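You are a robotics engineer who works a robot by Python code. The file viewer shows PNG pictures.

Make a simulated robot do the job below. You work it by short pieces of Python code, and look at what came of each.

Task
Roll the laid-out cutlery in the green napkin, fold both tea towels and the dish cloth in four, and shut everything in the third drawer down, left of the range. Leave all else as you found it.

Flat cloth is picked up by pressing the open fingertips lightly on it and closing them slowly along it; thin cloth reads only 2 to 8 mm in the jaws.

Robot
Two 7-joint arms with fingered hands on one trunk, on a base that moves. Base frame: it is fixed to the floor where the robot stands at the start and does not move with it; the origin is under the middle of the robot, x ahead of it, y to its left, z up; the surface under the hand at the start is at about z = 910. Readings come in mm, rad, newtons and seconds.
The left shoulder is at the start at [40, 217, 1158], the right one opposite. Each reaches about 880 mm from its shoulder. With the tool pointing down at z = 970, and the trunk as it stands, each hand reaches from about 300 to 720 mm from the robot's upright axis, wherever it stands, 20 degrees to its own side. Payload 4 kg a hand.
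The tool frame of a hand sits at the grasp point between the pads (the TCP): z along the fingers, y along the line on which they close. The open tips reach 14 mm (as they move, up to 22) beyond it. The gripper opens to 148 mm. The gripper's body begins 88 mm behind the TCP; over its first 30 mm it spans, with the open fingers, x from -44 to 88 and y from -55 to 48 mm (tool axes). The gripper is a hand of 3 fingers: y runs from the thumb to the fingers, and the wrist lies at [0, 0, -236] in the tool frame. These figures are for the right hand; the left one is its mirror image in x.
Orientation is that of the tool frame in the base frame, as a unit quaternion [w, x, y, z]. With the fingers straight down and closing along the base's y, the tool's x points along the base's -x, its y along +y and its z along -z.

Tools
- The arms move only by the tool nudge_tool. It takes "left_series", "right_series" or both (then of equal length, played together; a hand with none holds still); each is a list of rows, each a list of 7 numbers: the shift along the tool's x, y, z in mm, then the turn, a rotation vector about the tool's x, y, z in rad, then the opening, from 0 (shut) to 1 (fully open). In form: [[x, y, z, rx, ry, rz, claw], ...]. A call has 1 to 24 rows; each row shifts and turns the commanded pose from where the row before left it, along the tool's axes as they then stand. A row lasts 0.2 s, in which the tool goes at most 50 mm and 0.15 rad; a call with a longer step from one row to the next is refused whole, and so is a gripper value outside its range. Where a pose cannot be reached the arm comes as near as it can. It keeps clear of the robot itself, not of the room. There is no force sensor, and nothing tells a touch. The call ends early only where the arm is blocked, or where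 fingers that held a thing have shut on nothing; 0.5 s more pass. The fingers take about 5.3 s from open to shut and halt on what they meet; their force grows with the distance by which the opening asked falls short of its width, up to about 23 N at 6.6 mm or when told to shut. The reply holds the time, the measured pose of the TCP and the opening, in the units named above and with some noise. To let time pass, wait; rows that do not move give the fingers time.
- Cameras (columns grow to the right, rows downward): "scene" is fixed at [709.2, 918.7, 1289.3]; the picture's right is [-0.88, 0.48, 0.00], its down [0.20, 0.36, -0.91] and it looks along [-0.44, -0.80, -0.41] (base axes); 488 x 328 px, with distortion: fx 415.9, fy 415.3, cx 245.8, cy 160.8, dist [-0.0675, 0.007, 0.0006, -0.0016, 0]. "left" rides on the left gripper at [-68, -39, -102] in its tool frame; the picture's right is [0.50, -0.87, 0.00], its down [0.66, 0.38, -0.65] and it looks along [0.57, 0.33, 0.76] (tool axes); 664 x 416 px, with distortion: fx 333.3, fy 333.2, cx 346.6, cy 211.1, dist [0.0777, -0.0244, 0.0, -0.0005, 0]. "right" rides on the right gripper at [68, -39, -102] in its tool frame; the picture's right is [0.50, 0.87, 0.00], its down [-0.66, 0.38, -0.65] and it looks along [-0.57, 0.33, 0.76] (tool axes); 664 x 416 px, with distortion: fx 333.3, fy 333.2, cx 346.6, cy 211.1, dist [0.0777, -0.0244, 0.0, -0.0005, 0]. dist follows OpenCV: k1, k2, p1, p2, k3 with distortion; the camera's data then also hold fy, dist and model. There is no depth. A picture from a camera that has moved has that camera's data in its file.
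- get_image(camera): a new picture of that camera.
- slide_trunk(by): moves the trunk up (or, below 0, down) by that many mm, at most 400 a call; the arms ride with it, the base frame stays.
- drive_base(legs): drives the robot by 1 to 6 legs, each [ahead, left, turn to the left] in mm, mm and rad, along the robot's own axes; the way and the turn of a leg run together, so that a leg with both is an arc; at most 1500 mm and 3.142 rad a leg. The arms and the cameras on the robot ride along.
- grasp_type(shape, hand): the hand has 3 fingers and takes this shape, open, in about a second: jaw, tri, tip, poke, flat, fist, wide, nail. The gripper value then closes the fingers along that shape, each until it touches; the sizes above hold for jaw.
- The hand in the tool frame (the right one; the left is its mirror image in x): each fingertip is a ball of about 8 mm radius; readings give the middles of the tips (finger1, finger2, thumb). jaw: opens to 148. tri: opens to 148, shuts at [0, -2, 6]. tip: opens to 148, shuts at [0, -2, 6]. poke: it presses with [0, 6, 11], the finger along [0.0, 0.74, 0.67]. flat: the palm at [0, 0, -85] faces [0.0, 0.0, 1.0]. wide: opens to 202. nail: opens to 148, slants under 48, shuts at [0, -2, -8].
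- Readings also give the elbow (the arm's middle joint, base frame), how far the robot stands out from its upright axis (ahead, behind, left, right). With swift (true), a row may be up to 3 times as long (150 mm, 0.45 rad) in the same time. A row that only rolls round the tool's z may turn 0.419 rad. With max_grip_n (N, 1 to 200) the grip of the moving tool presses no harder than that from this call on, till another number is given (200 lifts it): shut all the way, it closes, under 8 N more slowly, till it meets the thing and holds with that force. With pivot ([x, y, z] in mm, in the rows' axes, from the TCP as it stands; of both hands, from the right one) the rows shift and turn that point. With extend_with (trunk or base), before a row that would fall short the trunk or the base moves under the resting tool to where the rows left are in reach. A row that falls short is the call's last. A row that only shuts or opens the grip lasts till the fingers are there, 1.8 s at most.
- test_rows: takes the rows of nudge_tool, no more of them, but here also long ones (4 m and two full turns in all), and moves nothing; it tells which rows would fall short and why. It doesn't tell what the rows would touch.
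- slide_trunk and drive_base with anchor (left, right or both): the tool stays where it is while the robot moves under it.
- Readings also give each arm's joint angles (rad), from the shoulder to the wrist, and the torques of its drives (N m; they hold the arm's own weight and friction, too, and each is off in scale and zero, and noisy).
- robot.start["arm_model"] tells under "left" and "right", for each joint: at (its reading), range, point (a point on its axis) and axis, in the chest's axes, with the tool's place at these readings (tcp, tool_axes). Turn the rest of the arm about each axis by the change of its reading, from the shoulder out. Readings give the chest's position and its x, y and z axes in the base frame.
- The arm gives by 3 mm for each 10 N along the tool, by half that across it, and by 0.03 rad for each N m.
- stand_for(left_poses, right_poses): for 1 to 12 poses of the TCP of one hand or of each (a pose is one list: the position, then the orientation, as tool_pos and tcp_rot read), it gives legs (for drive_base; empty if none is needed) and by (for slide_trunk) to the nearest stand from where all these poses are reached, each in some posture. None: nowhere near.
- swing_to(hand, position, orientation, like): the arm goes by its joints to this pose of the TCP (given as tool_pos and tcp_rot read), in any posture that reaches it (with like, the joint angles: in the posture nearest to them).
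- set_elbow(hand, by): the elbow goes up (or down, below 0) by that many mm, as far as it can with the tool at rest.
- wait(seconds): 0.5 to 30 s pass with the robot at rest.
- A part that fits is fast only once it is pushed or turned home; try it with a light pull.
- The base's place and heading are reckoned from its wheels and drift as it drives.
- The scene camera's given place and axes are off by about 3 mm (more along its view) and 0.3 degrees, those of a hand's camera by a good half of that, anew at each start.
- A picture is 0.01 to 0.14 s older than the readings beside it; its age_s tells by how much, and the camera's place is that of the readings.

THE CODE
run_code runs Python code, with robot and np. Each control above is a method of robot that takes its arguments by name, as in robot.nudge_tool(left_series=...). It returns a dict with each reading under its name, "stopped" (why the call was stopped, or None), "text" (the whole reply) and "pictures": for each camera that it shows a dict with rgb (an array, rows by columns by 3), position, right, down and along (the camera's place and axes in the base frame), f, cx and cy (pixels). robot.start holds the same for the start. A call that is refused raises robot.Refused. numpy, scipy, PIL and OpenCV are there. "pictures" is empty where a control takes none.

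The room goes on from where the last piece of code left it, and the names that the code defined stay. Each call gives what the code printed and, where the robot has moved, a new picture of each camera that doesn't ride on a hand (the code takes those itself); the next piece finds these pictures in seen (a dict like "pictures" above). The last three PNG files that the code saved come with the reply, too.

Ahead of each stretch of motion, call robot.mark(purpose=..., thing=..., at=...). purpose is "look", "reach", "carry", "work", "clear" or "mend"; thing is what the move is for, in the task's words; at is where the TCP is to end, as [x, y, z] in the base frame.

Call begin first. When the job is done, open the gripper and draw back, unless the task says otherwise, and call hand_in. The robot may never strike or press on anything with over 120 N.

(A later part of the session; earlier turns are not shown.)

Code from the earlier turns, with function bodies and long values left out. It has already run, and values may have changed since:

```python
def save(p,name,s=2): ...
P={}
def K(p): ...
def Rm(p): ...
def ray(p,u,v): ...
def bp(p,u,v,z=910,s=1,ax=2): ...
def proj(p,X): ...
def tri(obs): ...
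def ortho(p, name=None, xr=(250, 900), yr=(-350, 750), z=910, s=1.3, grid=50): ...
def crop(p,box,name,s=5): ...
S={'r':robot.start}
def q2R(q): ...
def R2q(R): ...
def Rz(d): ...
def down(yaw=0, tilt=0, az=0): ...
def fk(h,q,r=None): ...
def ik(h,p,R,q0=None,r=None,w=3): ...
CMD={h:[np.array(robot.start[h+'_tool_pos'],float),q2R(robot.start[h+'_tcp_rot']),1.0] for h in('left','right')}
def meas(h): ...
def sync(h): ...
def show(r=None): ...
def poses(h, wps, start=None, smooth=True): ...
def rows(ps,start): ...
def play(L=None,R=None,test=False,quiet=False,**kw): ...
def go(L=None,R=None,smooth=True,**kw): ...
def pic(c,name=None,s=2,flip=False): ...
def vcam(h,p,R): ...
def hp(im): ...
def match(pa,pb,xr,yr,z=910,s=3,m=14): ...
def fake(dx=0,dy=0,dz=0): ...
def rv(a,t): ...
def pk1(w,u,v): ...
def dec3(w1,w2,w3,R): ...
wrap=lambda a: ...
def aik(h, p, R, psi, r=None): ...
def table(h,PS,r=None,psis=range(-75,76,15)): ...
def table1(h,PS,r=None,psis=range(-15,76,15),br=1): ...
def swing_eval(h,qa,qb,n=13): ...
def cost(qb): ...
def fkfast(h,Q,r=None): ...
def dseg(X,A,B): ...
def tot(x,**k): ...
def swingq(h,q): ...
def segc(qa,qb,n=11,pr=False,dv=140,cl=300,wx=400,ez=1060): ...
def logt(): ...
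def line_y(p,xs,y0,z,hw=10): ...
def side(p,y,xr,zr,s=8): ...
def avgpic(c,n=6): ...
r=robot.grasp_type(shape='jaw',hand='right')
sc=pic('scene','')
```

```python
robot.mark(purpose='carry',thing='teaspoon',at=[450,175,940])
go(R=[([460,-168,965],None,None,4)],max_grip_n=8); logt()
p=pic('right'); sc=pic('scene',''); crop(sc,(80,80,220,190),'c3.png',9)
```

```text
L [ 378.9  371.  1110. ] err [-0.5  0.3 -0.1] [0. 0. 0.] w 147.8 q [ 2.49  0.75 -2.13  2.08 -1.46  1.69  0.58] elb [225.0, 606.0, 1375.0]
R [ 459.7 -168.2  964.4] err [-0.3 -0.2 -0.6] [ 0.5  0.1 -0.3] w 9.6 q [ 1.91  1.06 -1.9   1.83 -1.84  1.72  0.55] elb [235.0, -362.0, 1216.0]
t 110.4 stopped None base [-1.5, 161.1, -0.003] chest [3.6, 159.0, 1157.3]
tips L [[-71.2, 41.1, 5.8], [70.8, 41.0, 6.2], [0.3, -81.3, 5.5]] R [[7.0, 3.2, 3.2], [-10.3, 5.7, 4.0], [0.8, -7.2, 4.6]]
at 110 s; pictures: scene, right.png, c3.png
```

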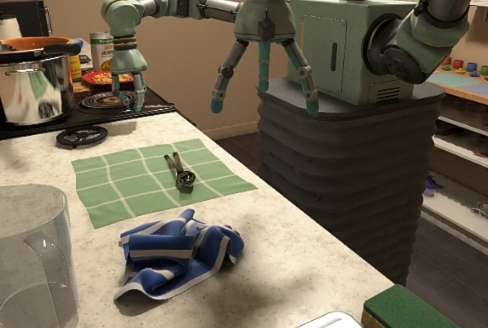

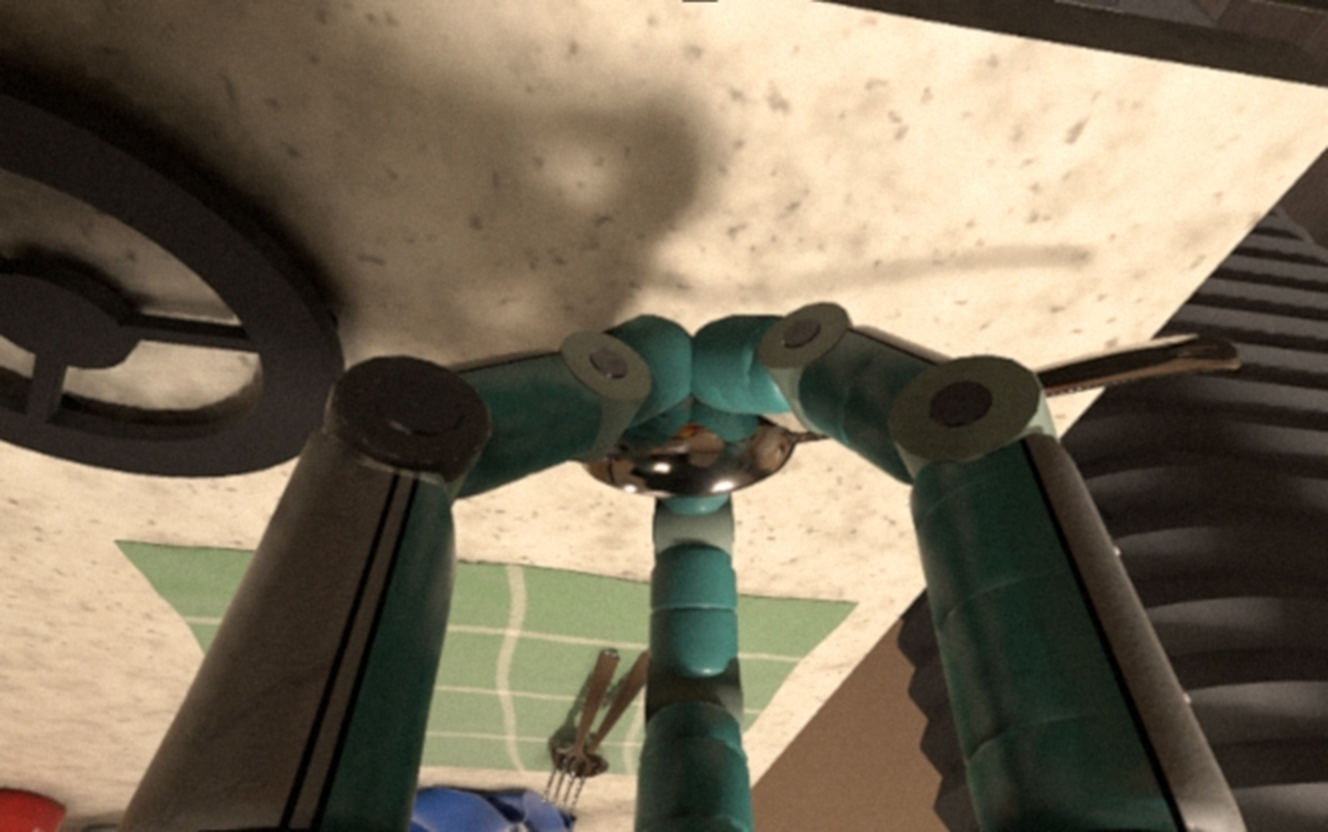

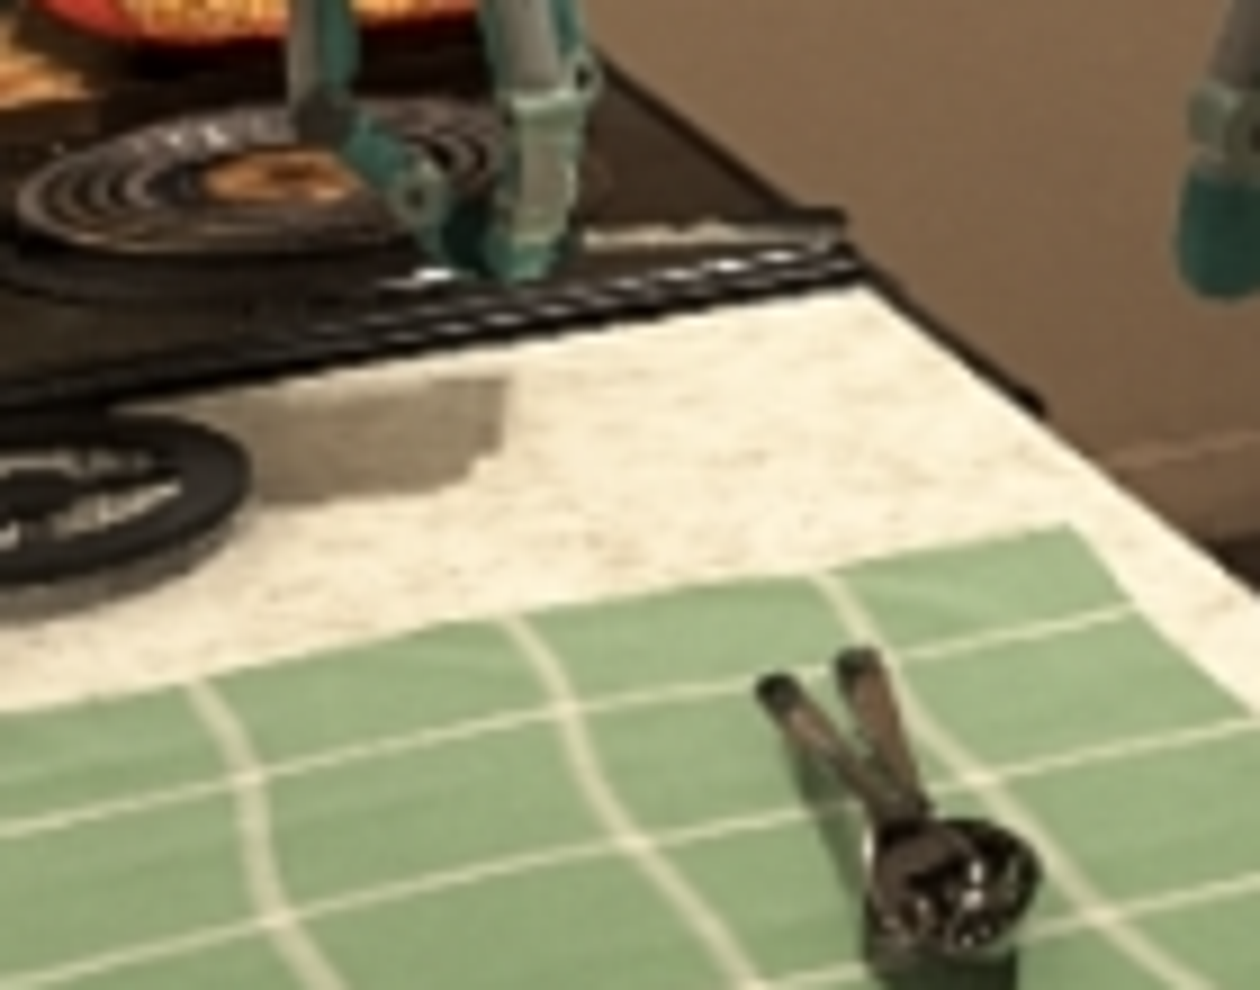

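```python
E,res=tri([(P['right'],1238,357,2),(P['scene'],80+845/9,80+228/9,1)]); p,R=meas('right'); e=R.T@(E-p); print(E,res,e,np.linalg.norm(e))
for yaw in(145,150,155,160,165): print(yaw,down(yaw)@e)
yw=min(range(130,175),key=lambda y:abs((down(y)@e)[0]+14)); print(yw)
robot.mark(purpose='carry',thing='teaspoon',at=[465,168,947])
go(R=[([462,-40,985],down(110,3,100),None,6),([465,160,975],down(yw),None,8),([465,168,947],None,None,3)]); logt()
p=pic('right'); sc=pic('scene',''); crop(sc,(120,110,260,220),'c3.png',9); ortho(pic('left',''),'o1.png',xr=(320,600),yr=(-20,360),s=3,grid=20,z=925)
```

```text
[ 338.16 -175.37  944.59] [1.3, 1.3] [ 51.28 110.14  21.32] 123.34896877069575
145 [ -21.17 -119.64  -21.32]
150 [ -10.66 -121.02  -21.32]
155 [  -0.07 -121.49  -21.32]
160 [  10.52 -121.04  -21.32]
165 [  21.03 -119.66  -21.32]
148
L [ 379.1  372.6 1109.7] err [-0.3  1.9 -0.4] [-0.2  0.   0. ] w 147.8 q [ 2.49  0.75 -2.12  2.08 -1.46  1.69  0.58] elb [224.0, 606.0, 1375.0]
R [466.1 167.7 947.4] err [ 1.1 -0.3  0.4] [ 0.3  0.  -0. ] w 9.6 q [ 1.83  0.2  -1.83  1.68 -1.82  1.59 -0.06] elb [394.0, -100.0, 1242.0]
t 114.9 stopped None base [-1.5, 161.1, -0.003] chest [4.4, 160.8, 1156.9]
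tips L [[-71.2, 41.1, 5.8], [70.8, 41.0, 6.2], [0.3, -81.3, 5.5]] R [[7.0, 3.2, 3.2], [-10.3, 5.7, 4.0], [0.8, -7.2, 4.6]]
at 115 s; pictures: scene, right.png, c3.png, o1.png
```

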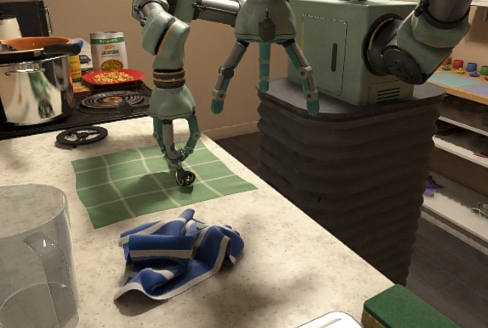

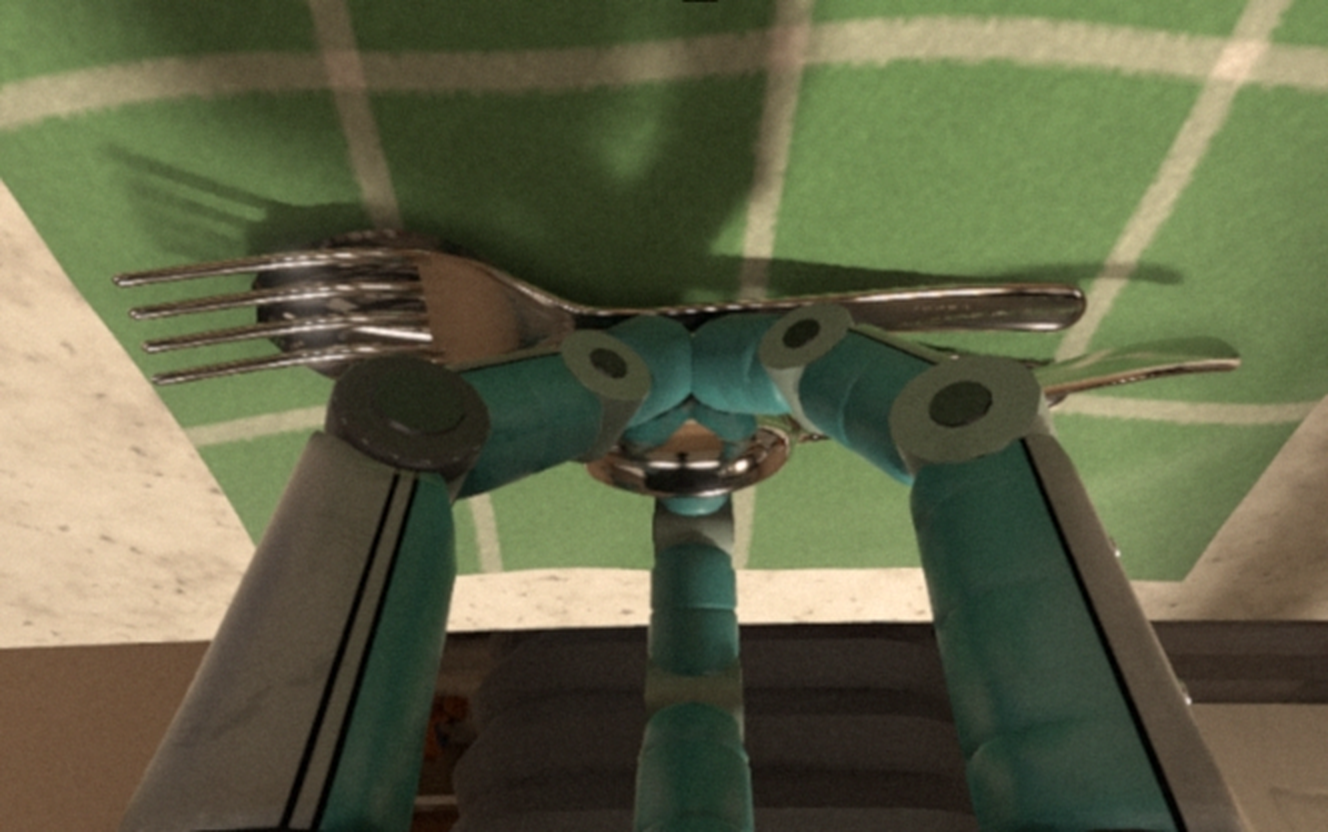

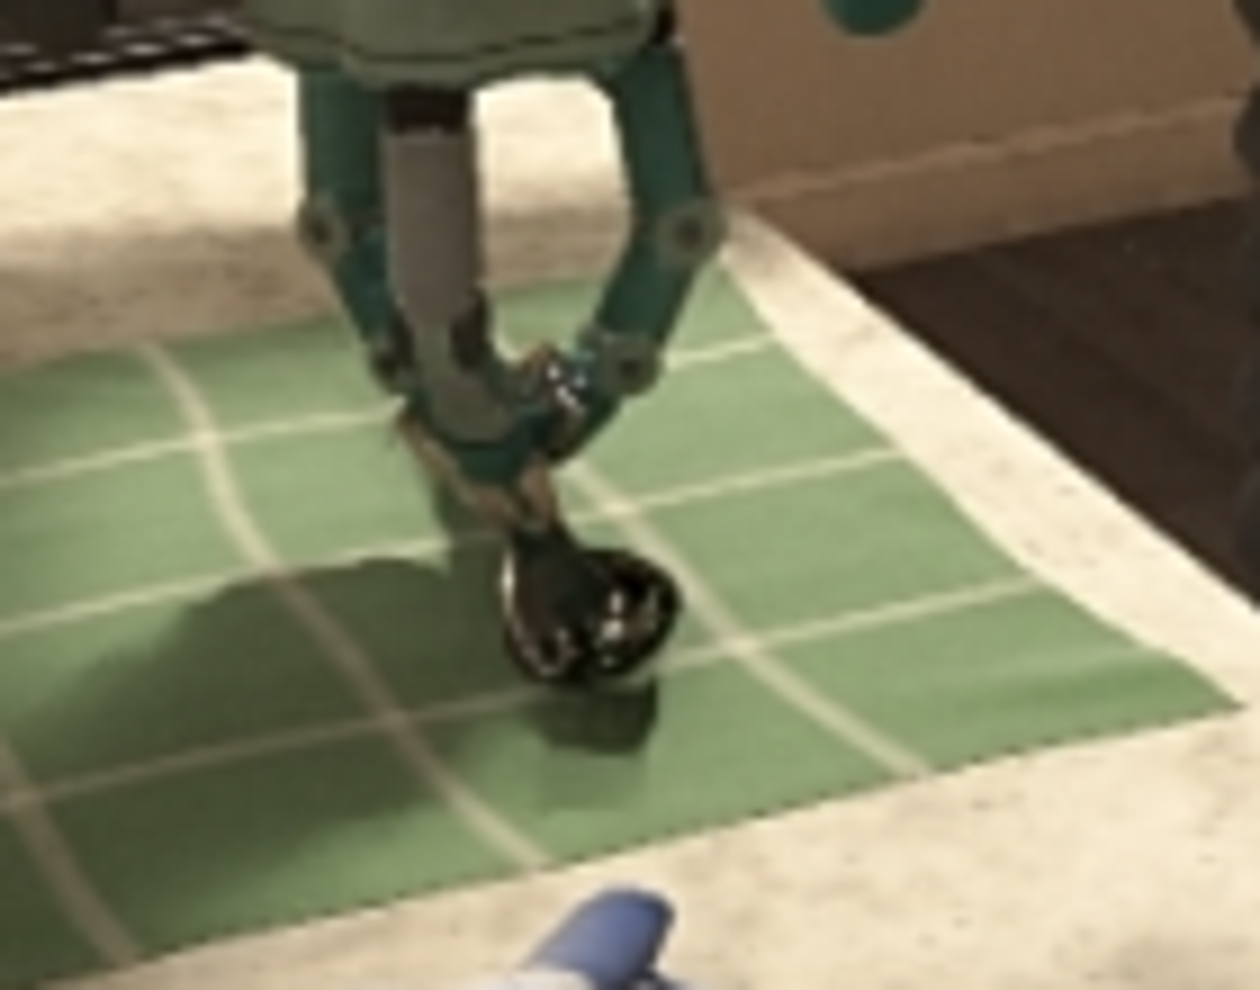

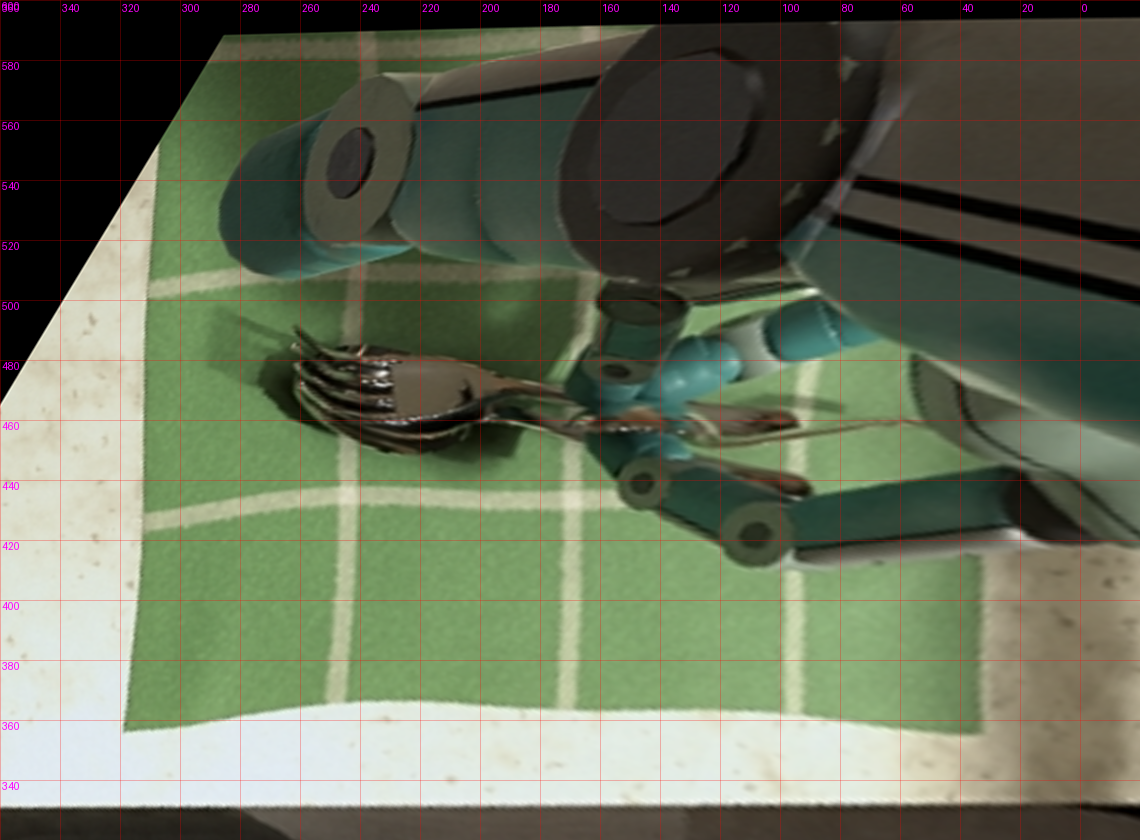

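```python
robot.mark(purpose='clear',thing='teaspoon',at=[465,165,985])
go(R=[([465,170,943],None,0,1),(None,None,.27,1),([465,166,985],None,.27,3)],quiet=True)
sync('left'); CMD['left'][1]=down(90)
robot.mark(purpose='reach',thing='green napkin',at=[370,42,927])
go(R=[([400,70,985],down(110),.24,10),([371,42,960],down(90),.22,11)],L=[([372,300,1020],None,.55,12),([371,284,960],None,.22,9)]); logt()
p=pic('right'); pic('left'); sc=pic('scene')
```

```text
L [371.1 283.  959.8] err [ 0.1 -1.  -0.2] [ 0.2 -0.   0. ] w 32.2 q [ 2.12  0.51 -2.11  2.24 -1.69  1.29  1.18] elb [330.0, 532.0, 1318.0]
R [371.   42.  960.2] err [0.  0.  0.2] [0.4 0.1 0.2] w 33.6 q [ 1.85  0.59 -1.77  2.24 -1.92  1.66  1.11] elb [349.0, -235.0, 1242.0]
t 122.8 stopped None base [-1.5, 161.1, -0.003] chest [4.3, 159.5, 1157.7]
tips L [[-21.0, 11.0, 5.5], [21.2, 11.7, 6.8], [-0.2, -24.0, 6.5]] R [[20.3, 12.0, 6.0], [-20.8, 12.2, 5.5], [0.3, -24.4, 6.5]]
at 123 s; pictures: scene, right.png, left.png, scene.png
```

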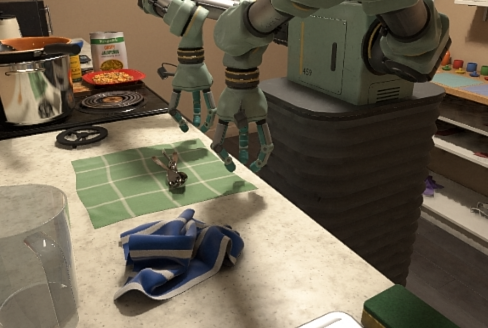

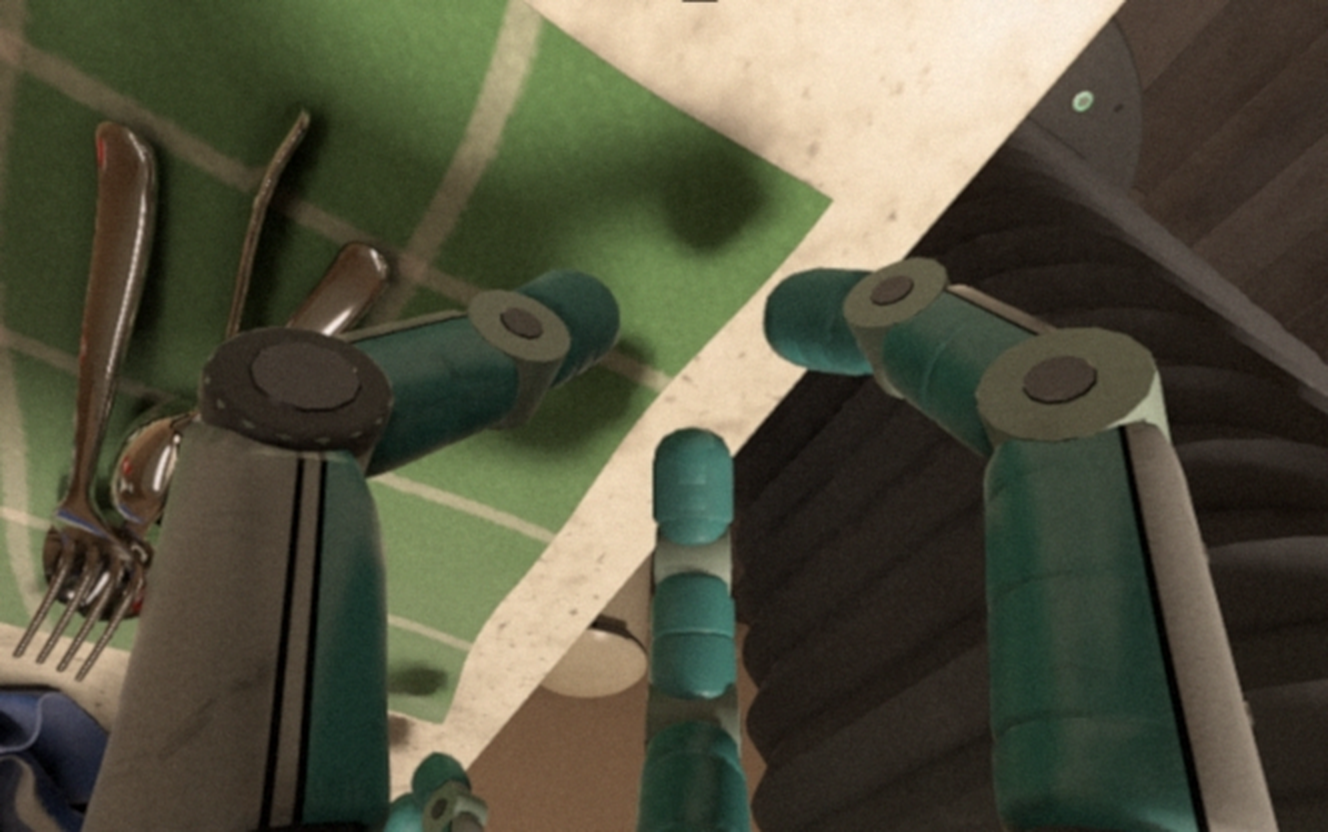

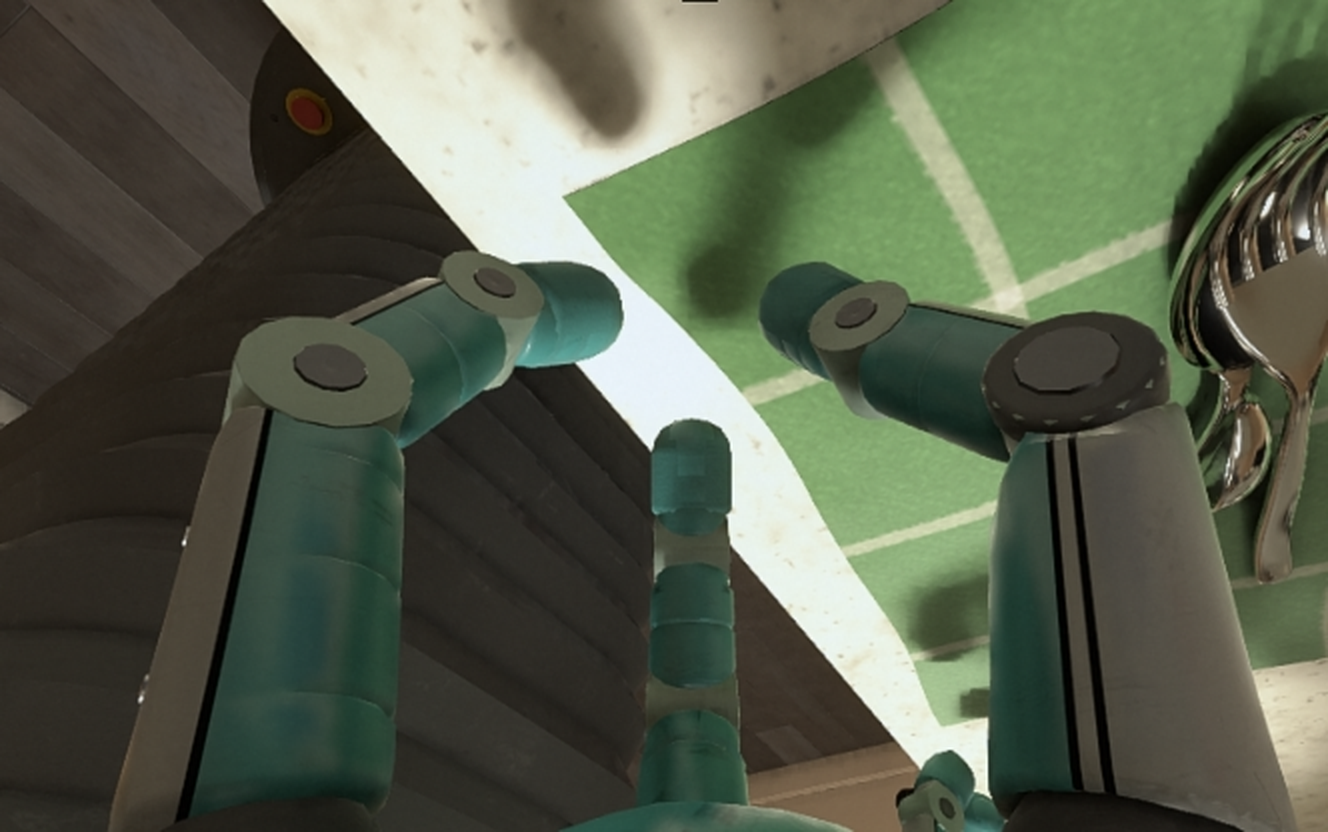

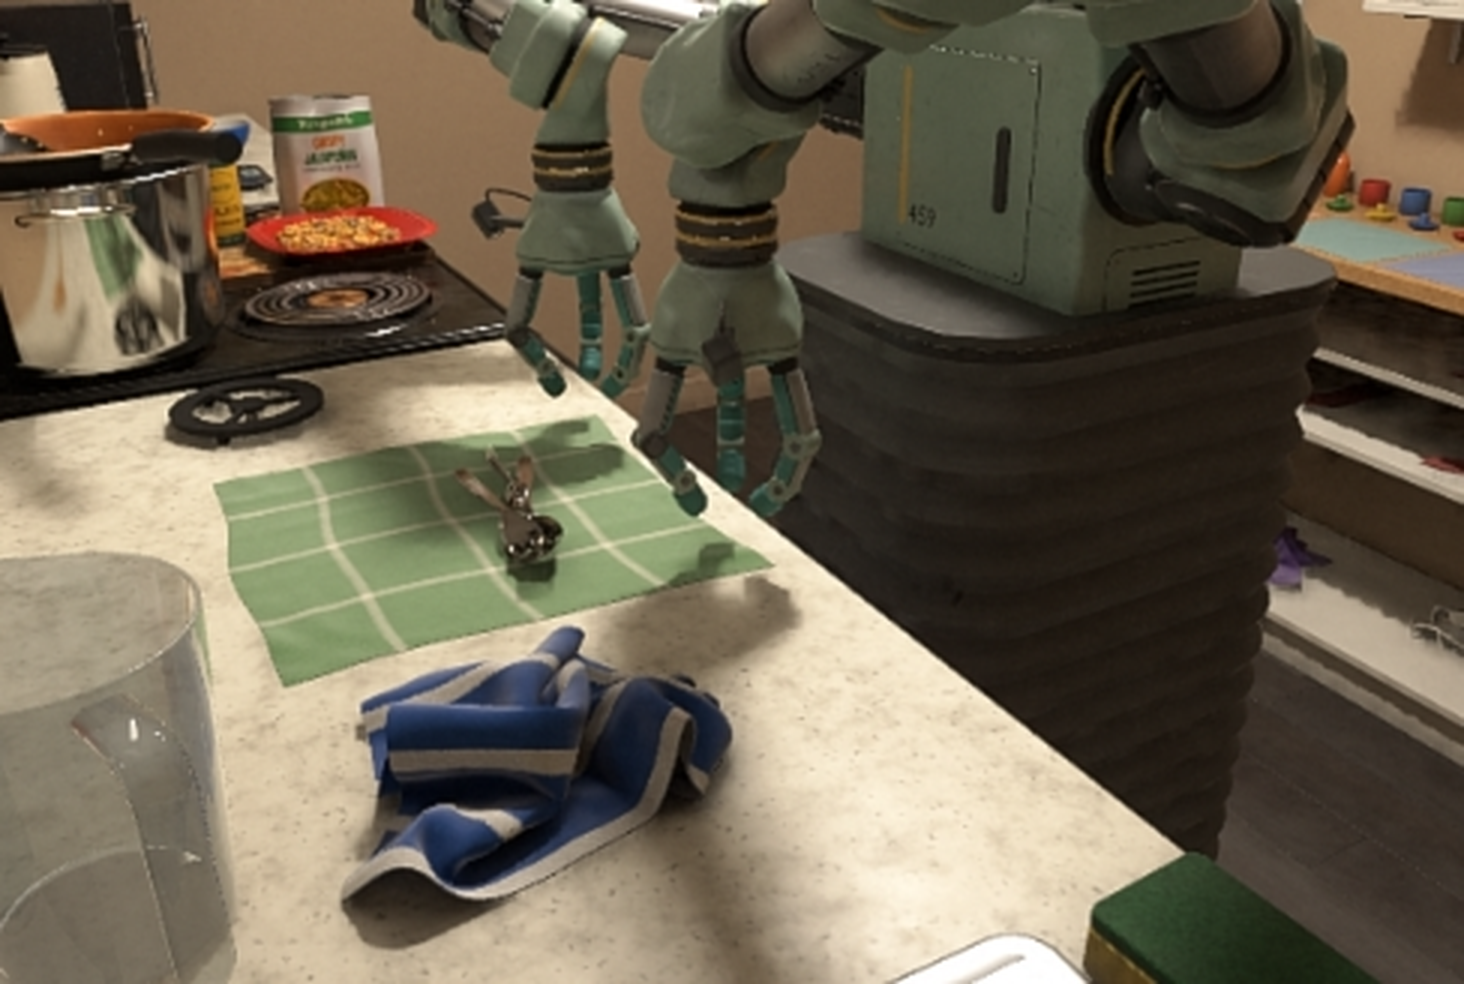

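```python
ortho(P['right'],'o1.png',xr=(320,560),yr=(-20,340),s=3.5,grid=20,z=915); ortho(P['left'],'o2.png',xr=(320,560),yr=(-20,340),s=3.5,grid=20,z=915)
print(tri([(P['right'],445,723,2),(P['left'],564,197,2)]),tri([(P['right'],833,200,2),(P['left'],943,726,2)]),tri([(P['right'],551,535,2),(P['left'],846,551,2)]))
```

```text
(array([352.09, 312.22, 911.51]), [1.4, 1.4]) (array([351.8 ,  12.98, 911.3 ]), [1.1, 1.1]) (array([361.51, 158.38, 911.42]), [0.6, 0.6])
at 123 s; pictures: o1.png, o2.png
```

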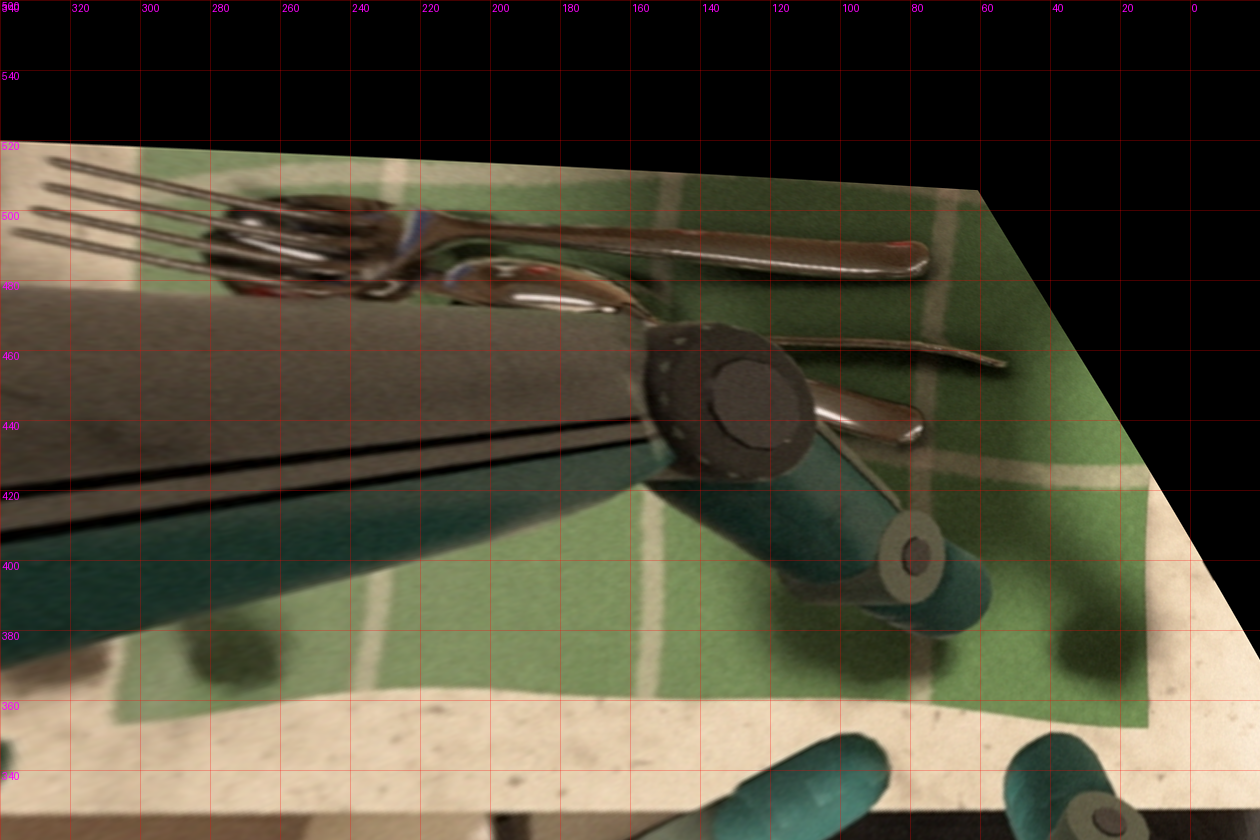

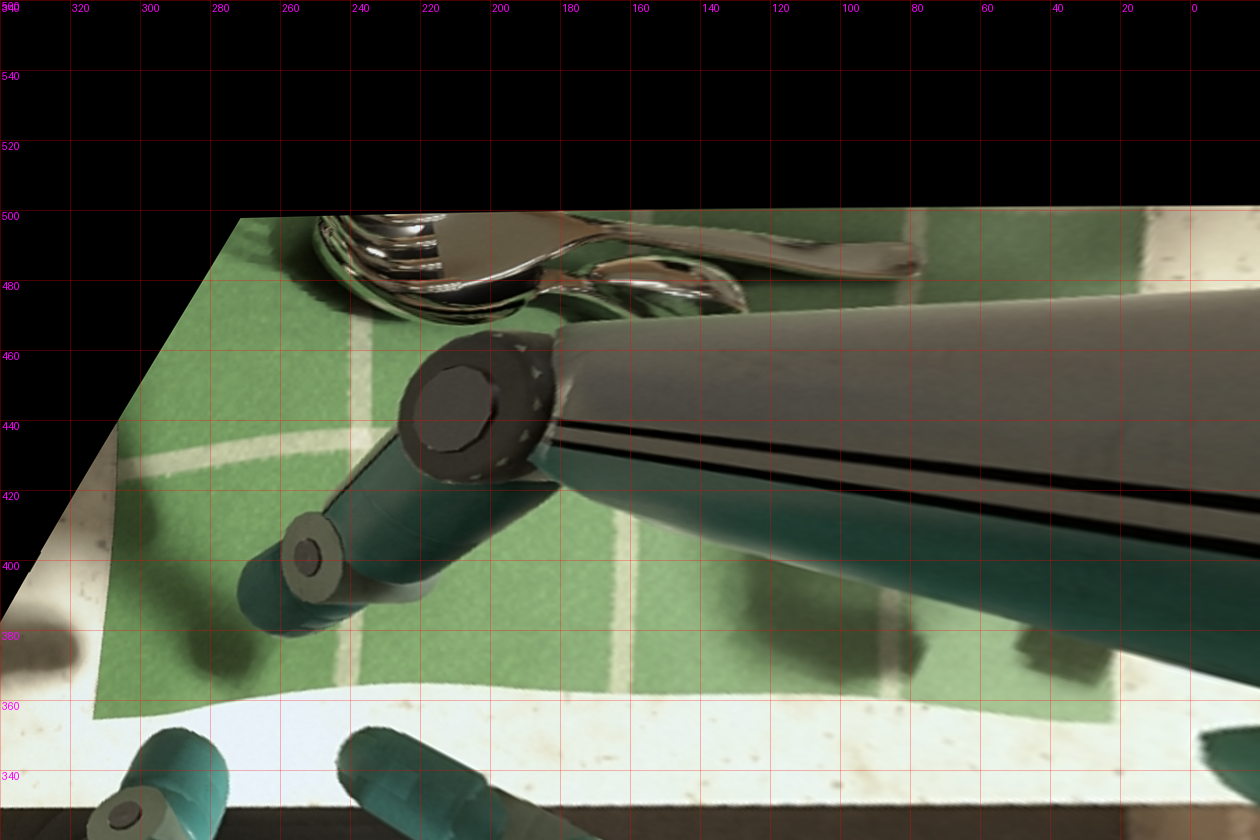

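```python
robot.mark(purpose='reach',thing='green napkin',at=[369,42,925])
go(R=[([369,42,934],None,.22,2),([369,42,925.3],None,.22,2)],L=[([371,284,934],None,.22,2),([371,284,925.3],None,.22,2)]); logt()
go(R=[([374,42,925.3],None,.03,7),(None,None,0,1)],L=[([376,284,925.3],None,.03,7),(None,None,0,1)],max_grip_n=15); logt()
pic('right','r1.png')
robot.mark(purpose='work',thing='green napkin',at=[385,42,965])
go(R=[([382,42,960],None,0,3)],L=[([384,284,960],None,0,3)]); logt()
p=pic('right'); pic('left')
```

```text
L [371.4 283.3 925.7] err [ 0.4 -0.7  0.4] [ 0.2 -0.   0. ] w 32.2 q [ 2.04  0.5  -2.15  2.25 -1.78  1.25  1.25] elb [343.0, 528.0, 1296.0]
R [369.   42.2 925.9] err [0.  0.2 0.6] [0.4 0.1 0.2] w 33.4 q [ 1.78  0.58 -1.81  2.25 -2.    1.62  1.16] elb [355.0, -233.0, 1219.0]
t 123.9 stopped None base [-1.5, 161.1, -0.003] chest [4.1, 159.5, 1157.8]
tips L [[-21.0, 11.0, 5.5], [21.2, 11.7, 6.8], [-0.2, -24.0, 6.5]] R [[20.3, 12.0, 6.0], [-20.8, 12.2, 5.5], [0.3, -24.4, 6.5]]
L [376.3 283.4 926.8] err [ 0.3 -0.6  1.5] [ 0.2 -0.   0. ] w 0.0 q [ 2.04  0.5  -2.15  2.23 -1.77  1.25  1.23] elb [343.0, 528.0, 1296.0]
R [374.4  42.7 927.4] err [0.4 0.7 2.1] [ 0.5 -0.   0.2] w 0.0 q [ 1.78  0.58 -1.81  2.24 -1.99  1.62  1.14] elb [355.0, -233.0, 1219.0]
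t 128.9 stopped None base [-1.5, 161.1, -0.003] chest [3.8, 159.7, 1157.8]
tips L [[-5.0, 3.6, 7.1], [4.8, 3.0, 7.1], [-0.3, -5.7, 7.4]] R [[5.7, 4.0, 7.9], [-4.6, 3.6, 6.6], [0.3, -5.5, 6.5]]
L [384.4 283.1 960. ] err [ 0.4 -0.9  0. ] [0.1 0.1 0. ] w 0.0 q [ 2.12  0.5  -2.12  2.2  -1.67  1.29  1.13] elb [331.0, 530.0, 1318.0]
R [382.1  42.6 960.8] err [0.1 0.6 0.8] [0.4 0.1 0.2] w 0.0 q [ 1.85  0.58 -1.77  2.2  -1.91  1.67  1.07] elb [349.0, -234.0, 1241.0]
t 130.2 stopped None base [-1.5, 161.1, -0.003] chest [4.5, 159.6, 1157.4]
tips L [[-7.6, 3.6, 8.4], [6.0, 4.0, 7.9], [-0.1, -6.6, 7.2]] R [[5.7, 4.6, 6.8], [-5.9, 4.2, 7.1], [0.1, -7.0, 7.1]]
at 132 s; pictures: scene, r1.png, right.png, left.png
```

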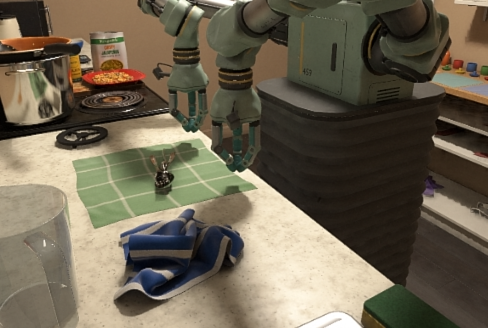

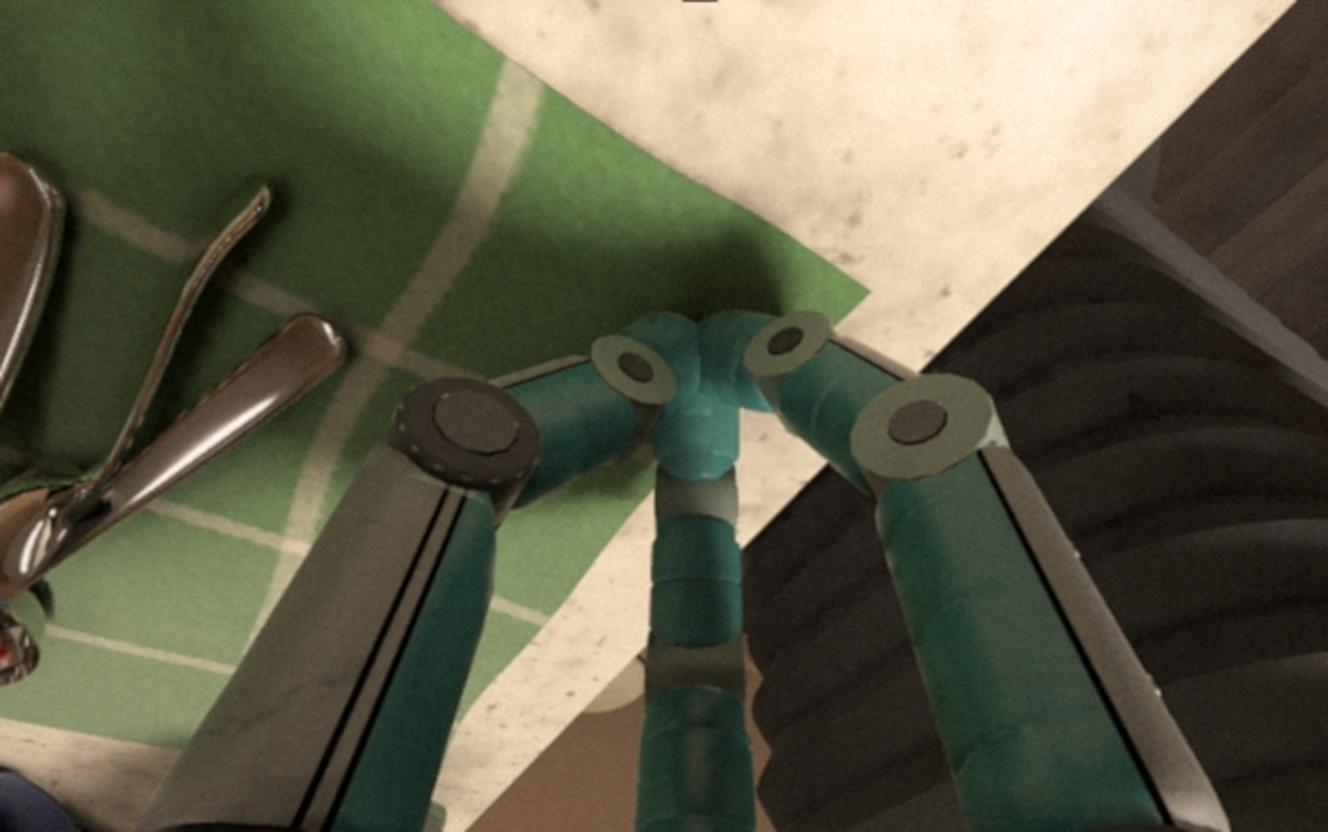

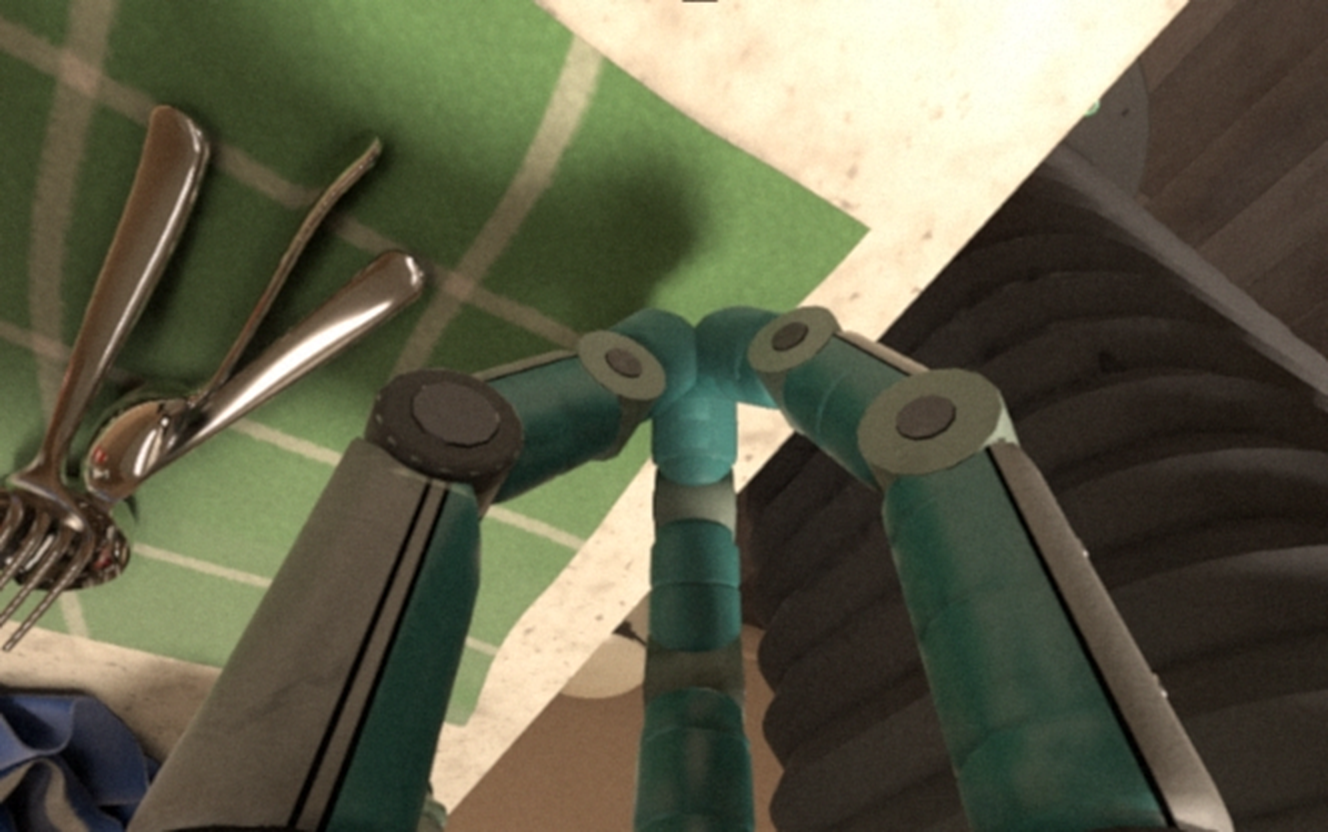

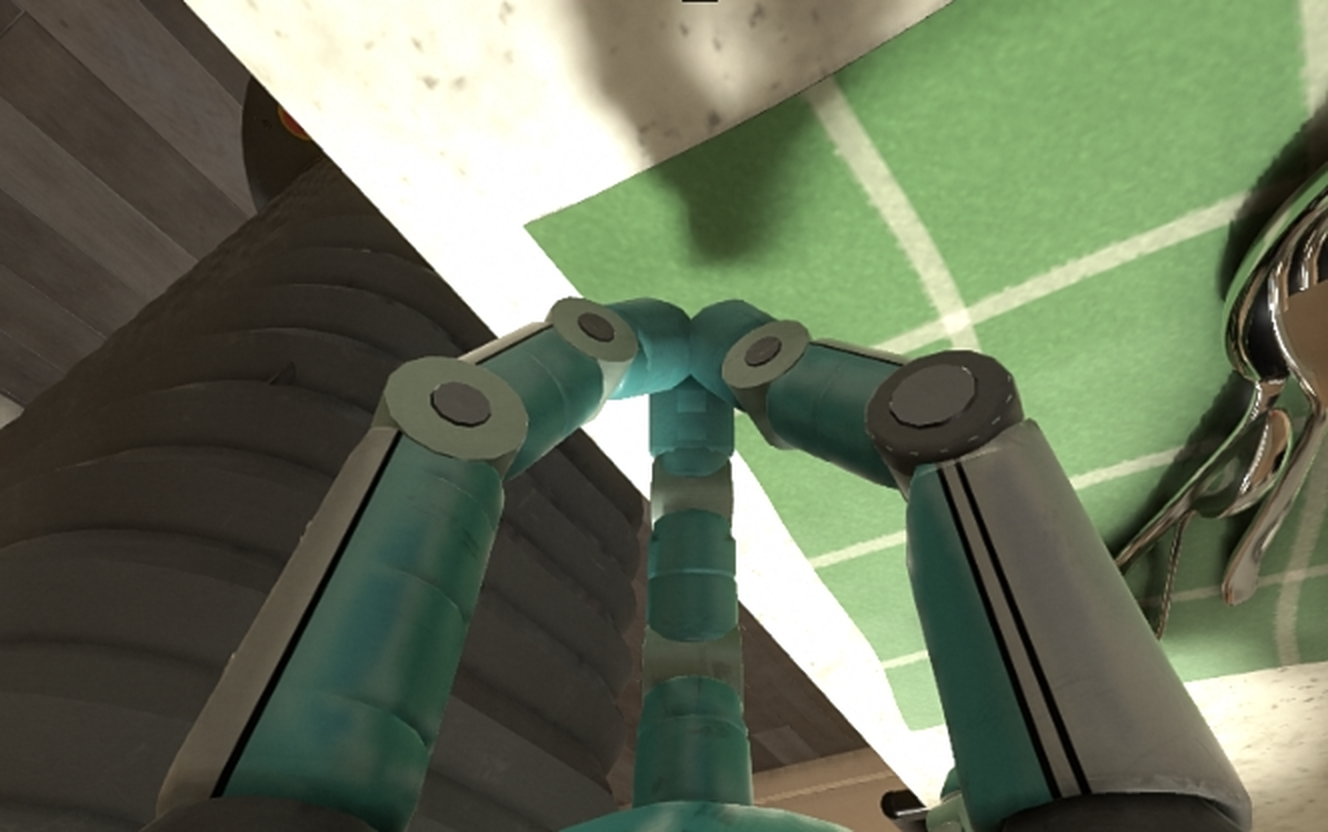

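```python
ortho(P['right'],'o1.png',xr=(320,560),yr=(-20,340),s=3.5,grid=20,z=912); ortho(P['left'],'o2.png',xr=(320,560),yr=(-20,340),s=3.5,grid=20,z=912)
sc=pic('scene',''); crop(sc,(110,125,270,225),'c3.png',9); print(robot.get_image(camera='scene')['text'])
```

```text
taken
at 132 s; pictures: o1.png, o2.png, c3.png
```

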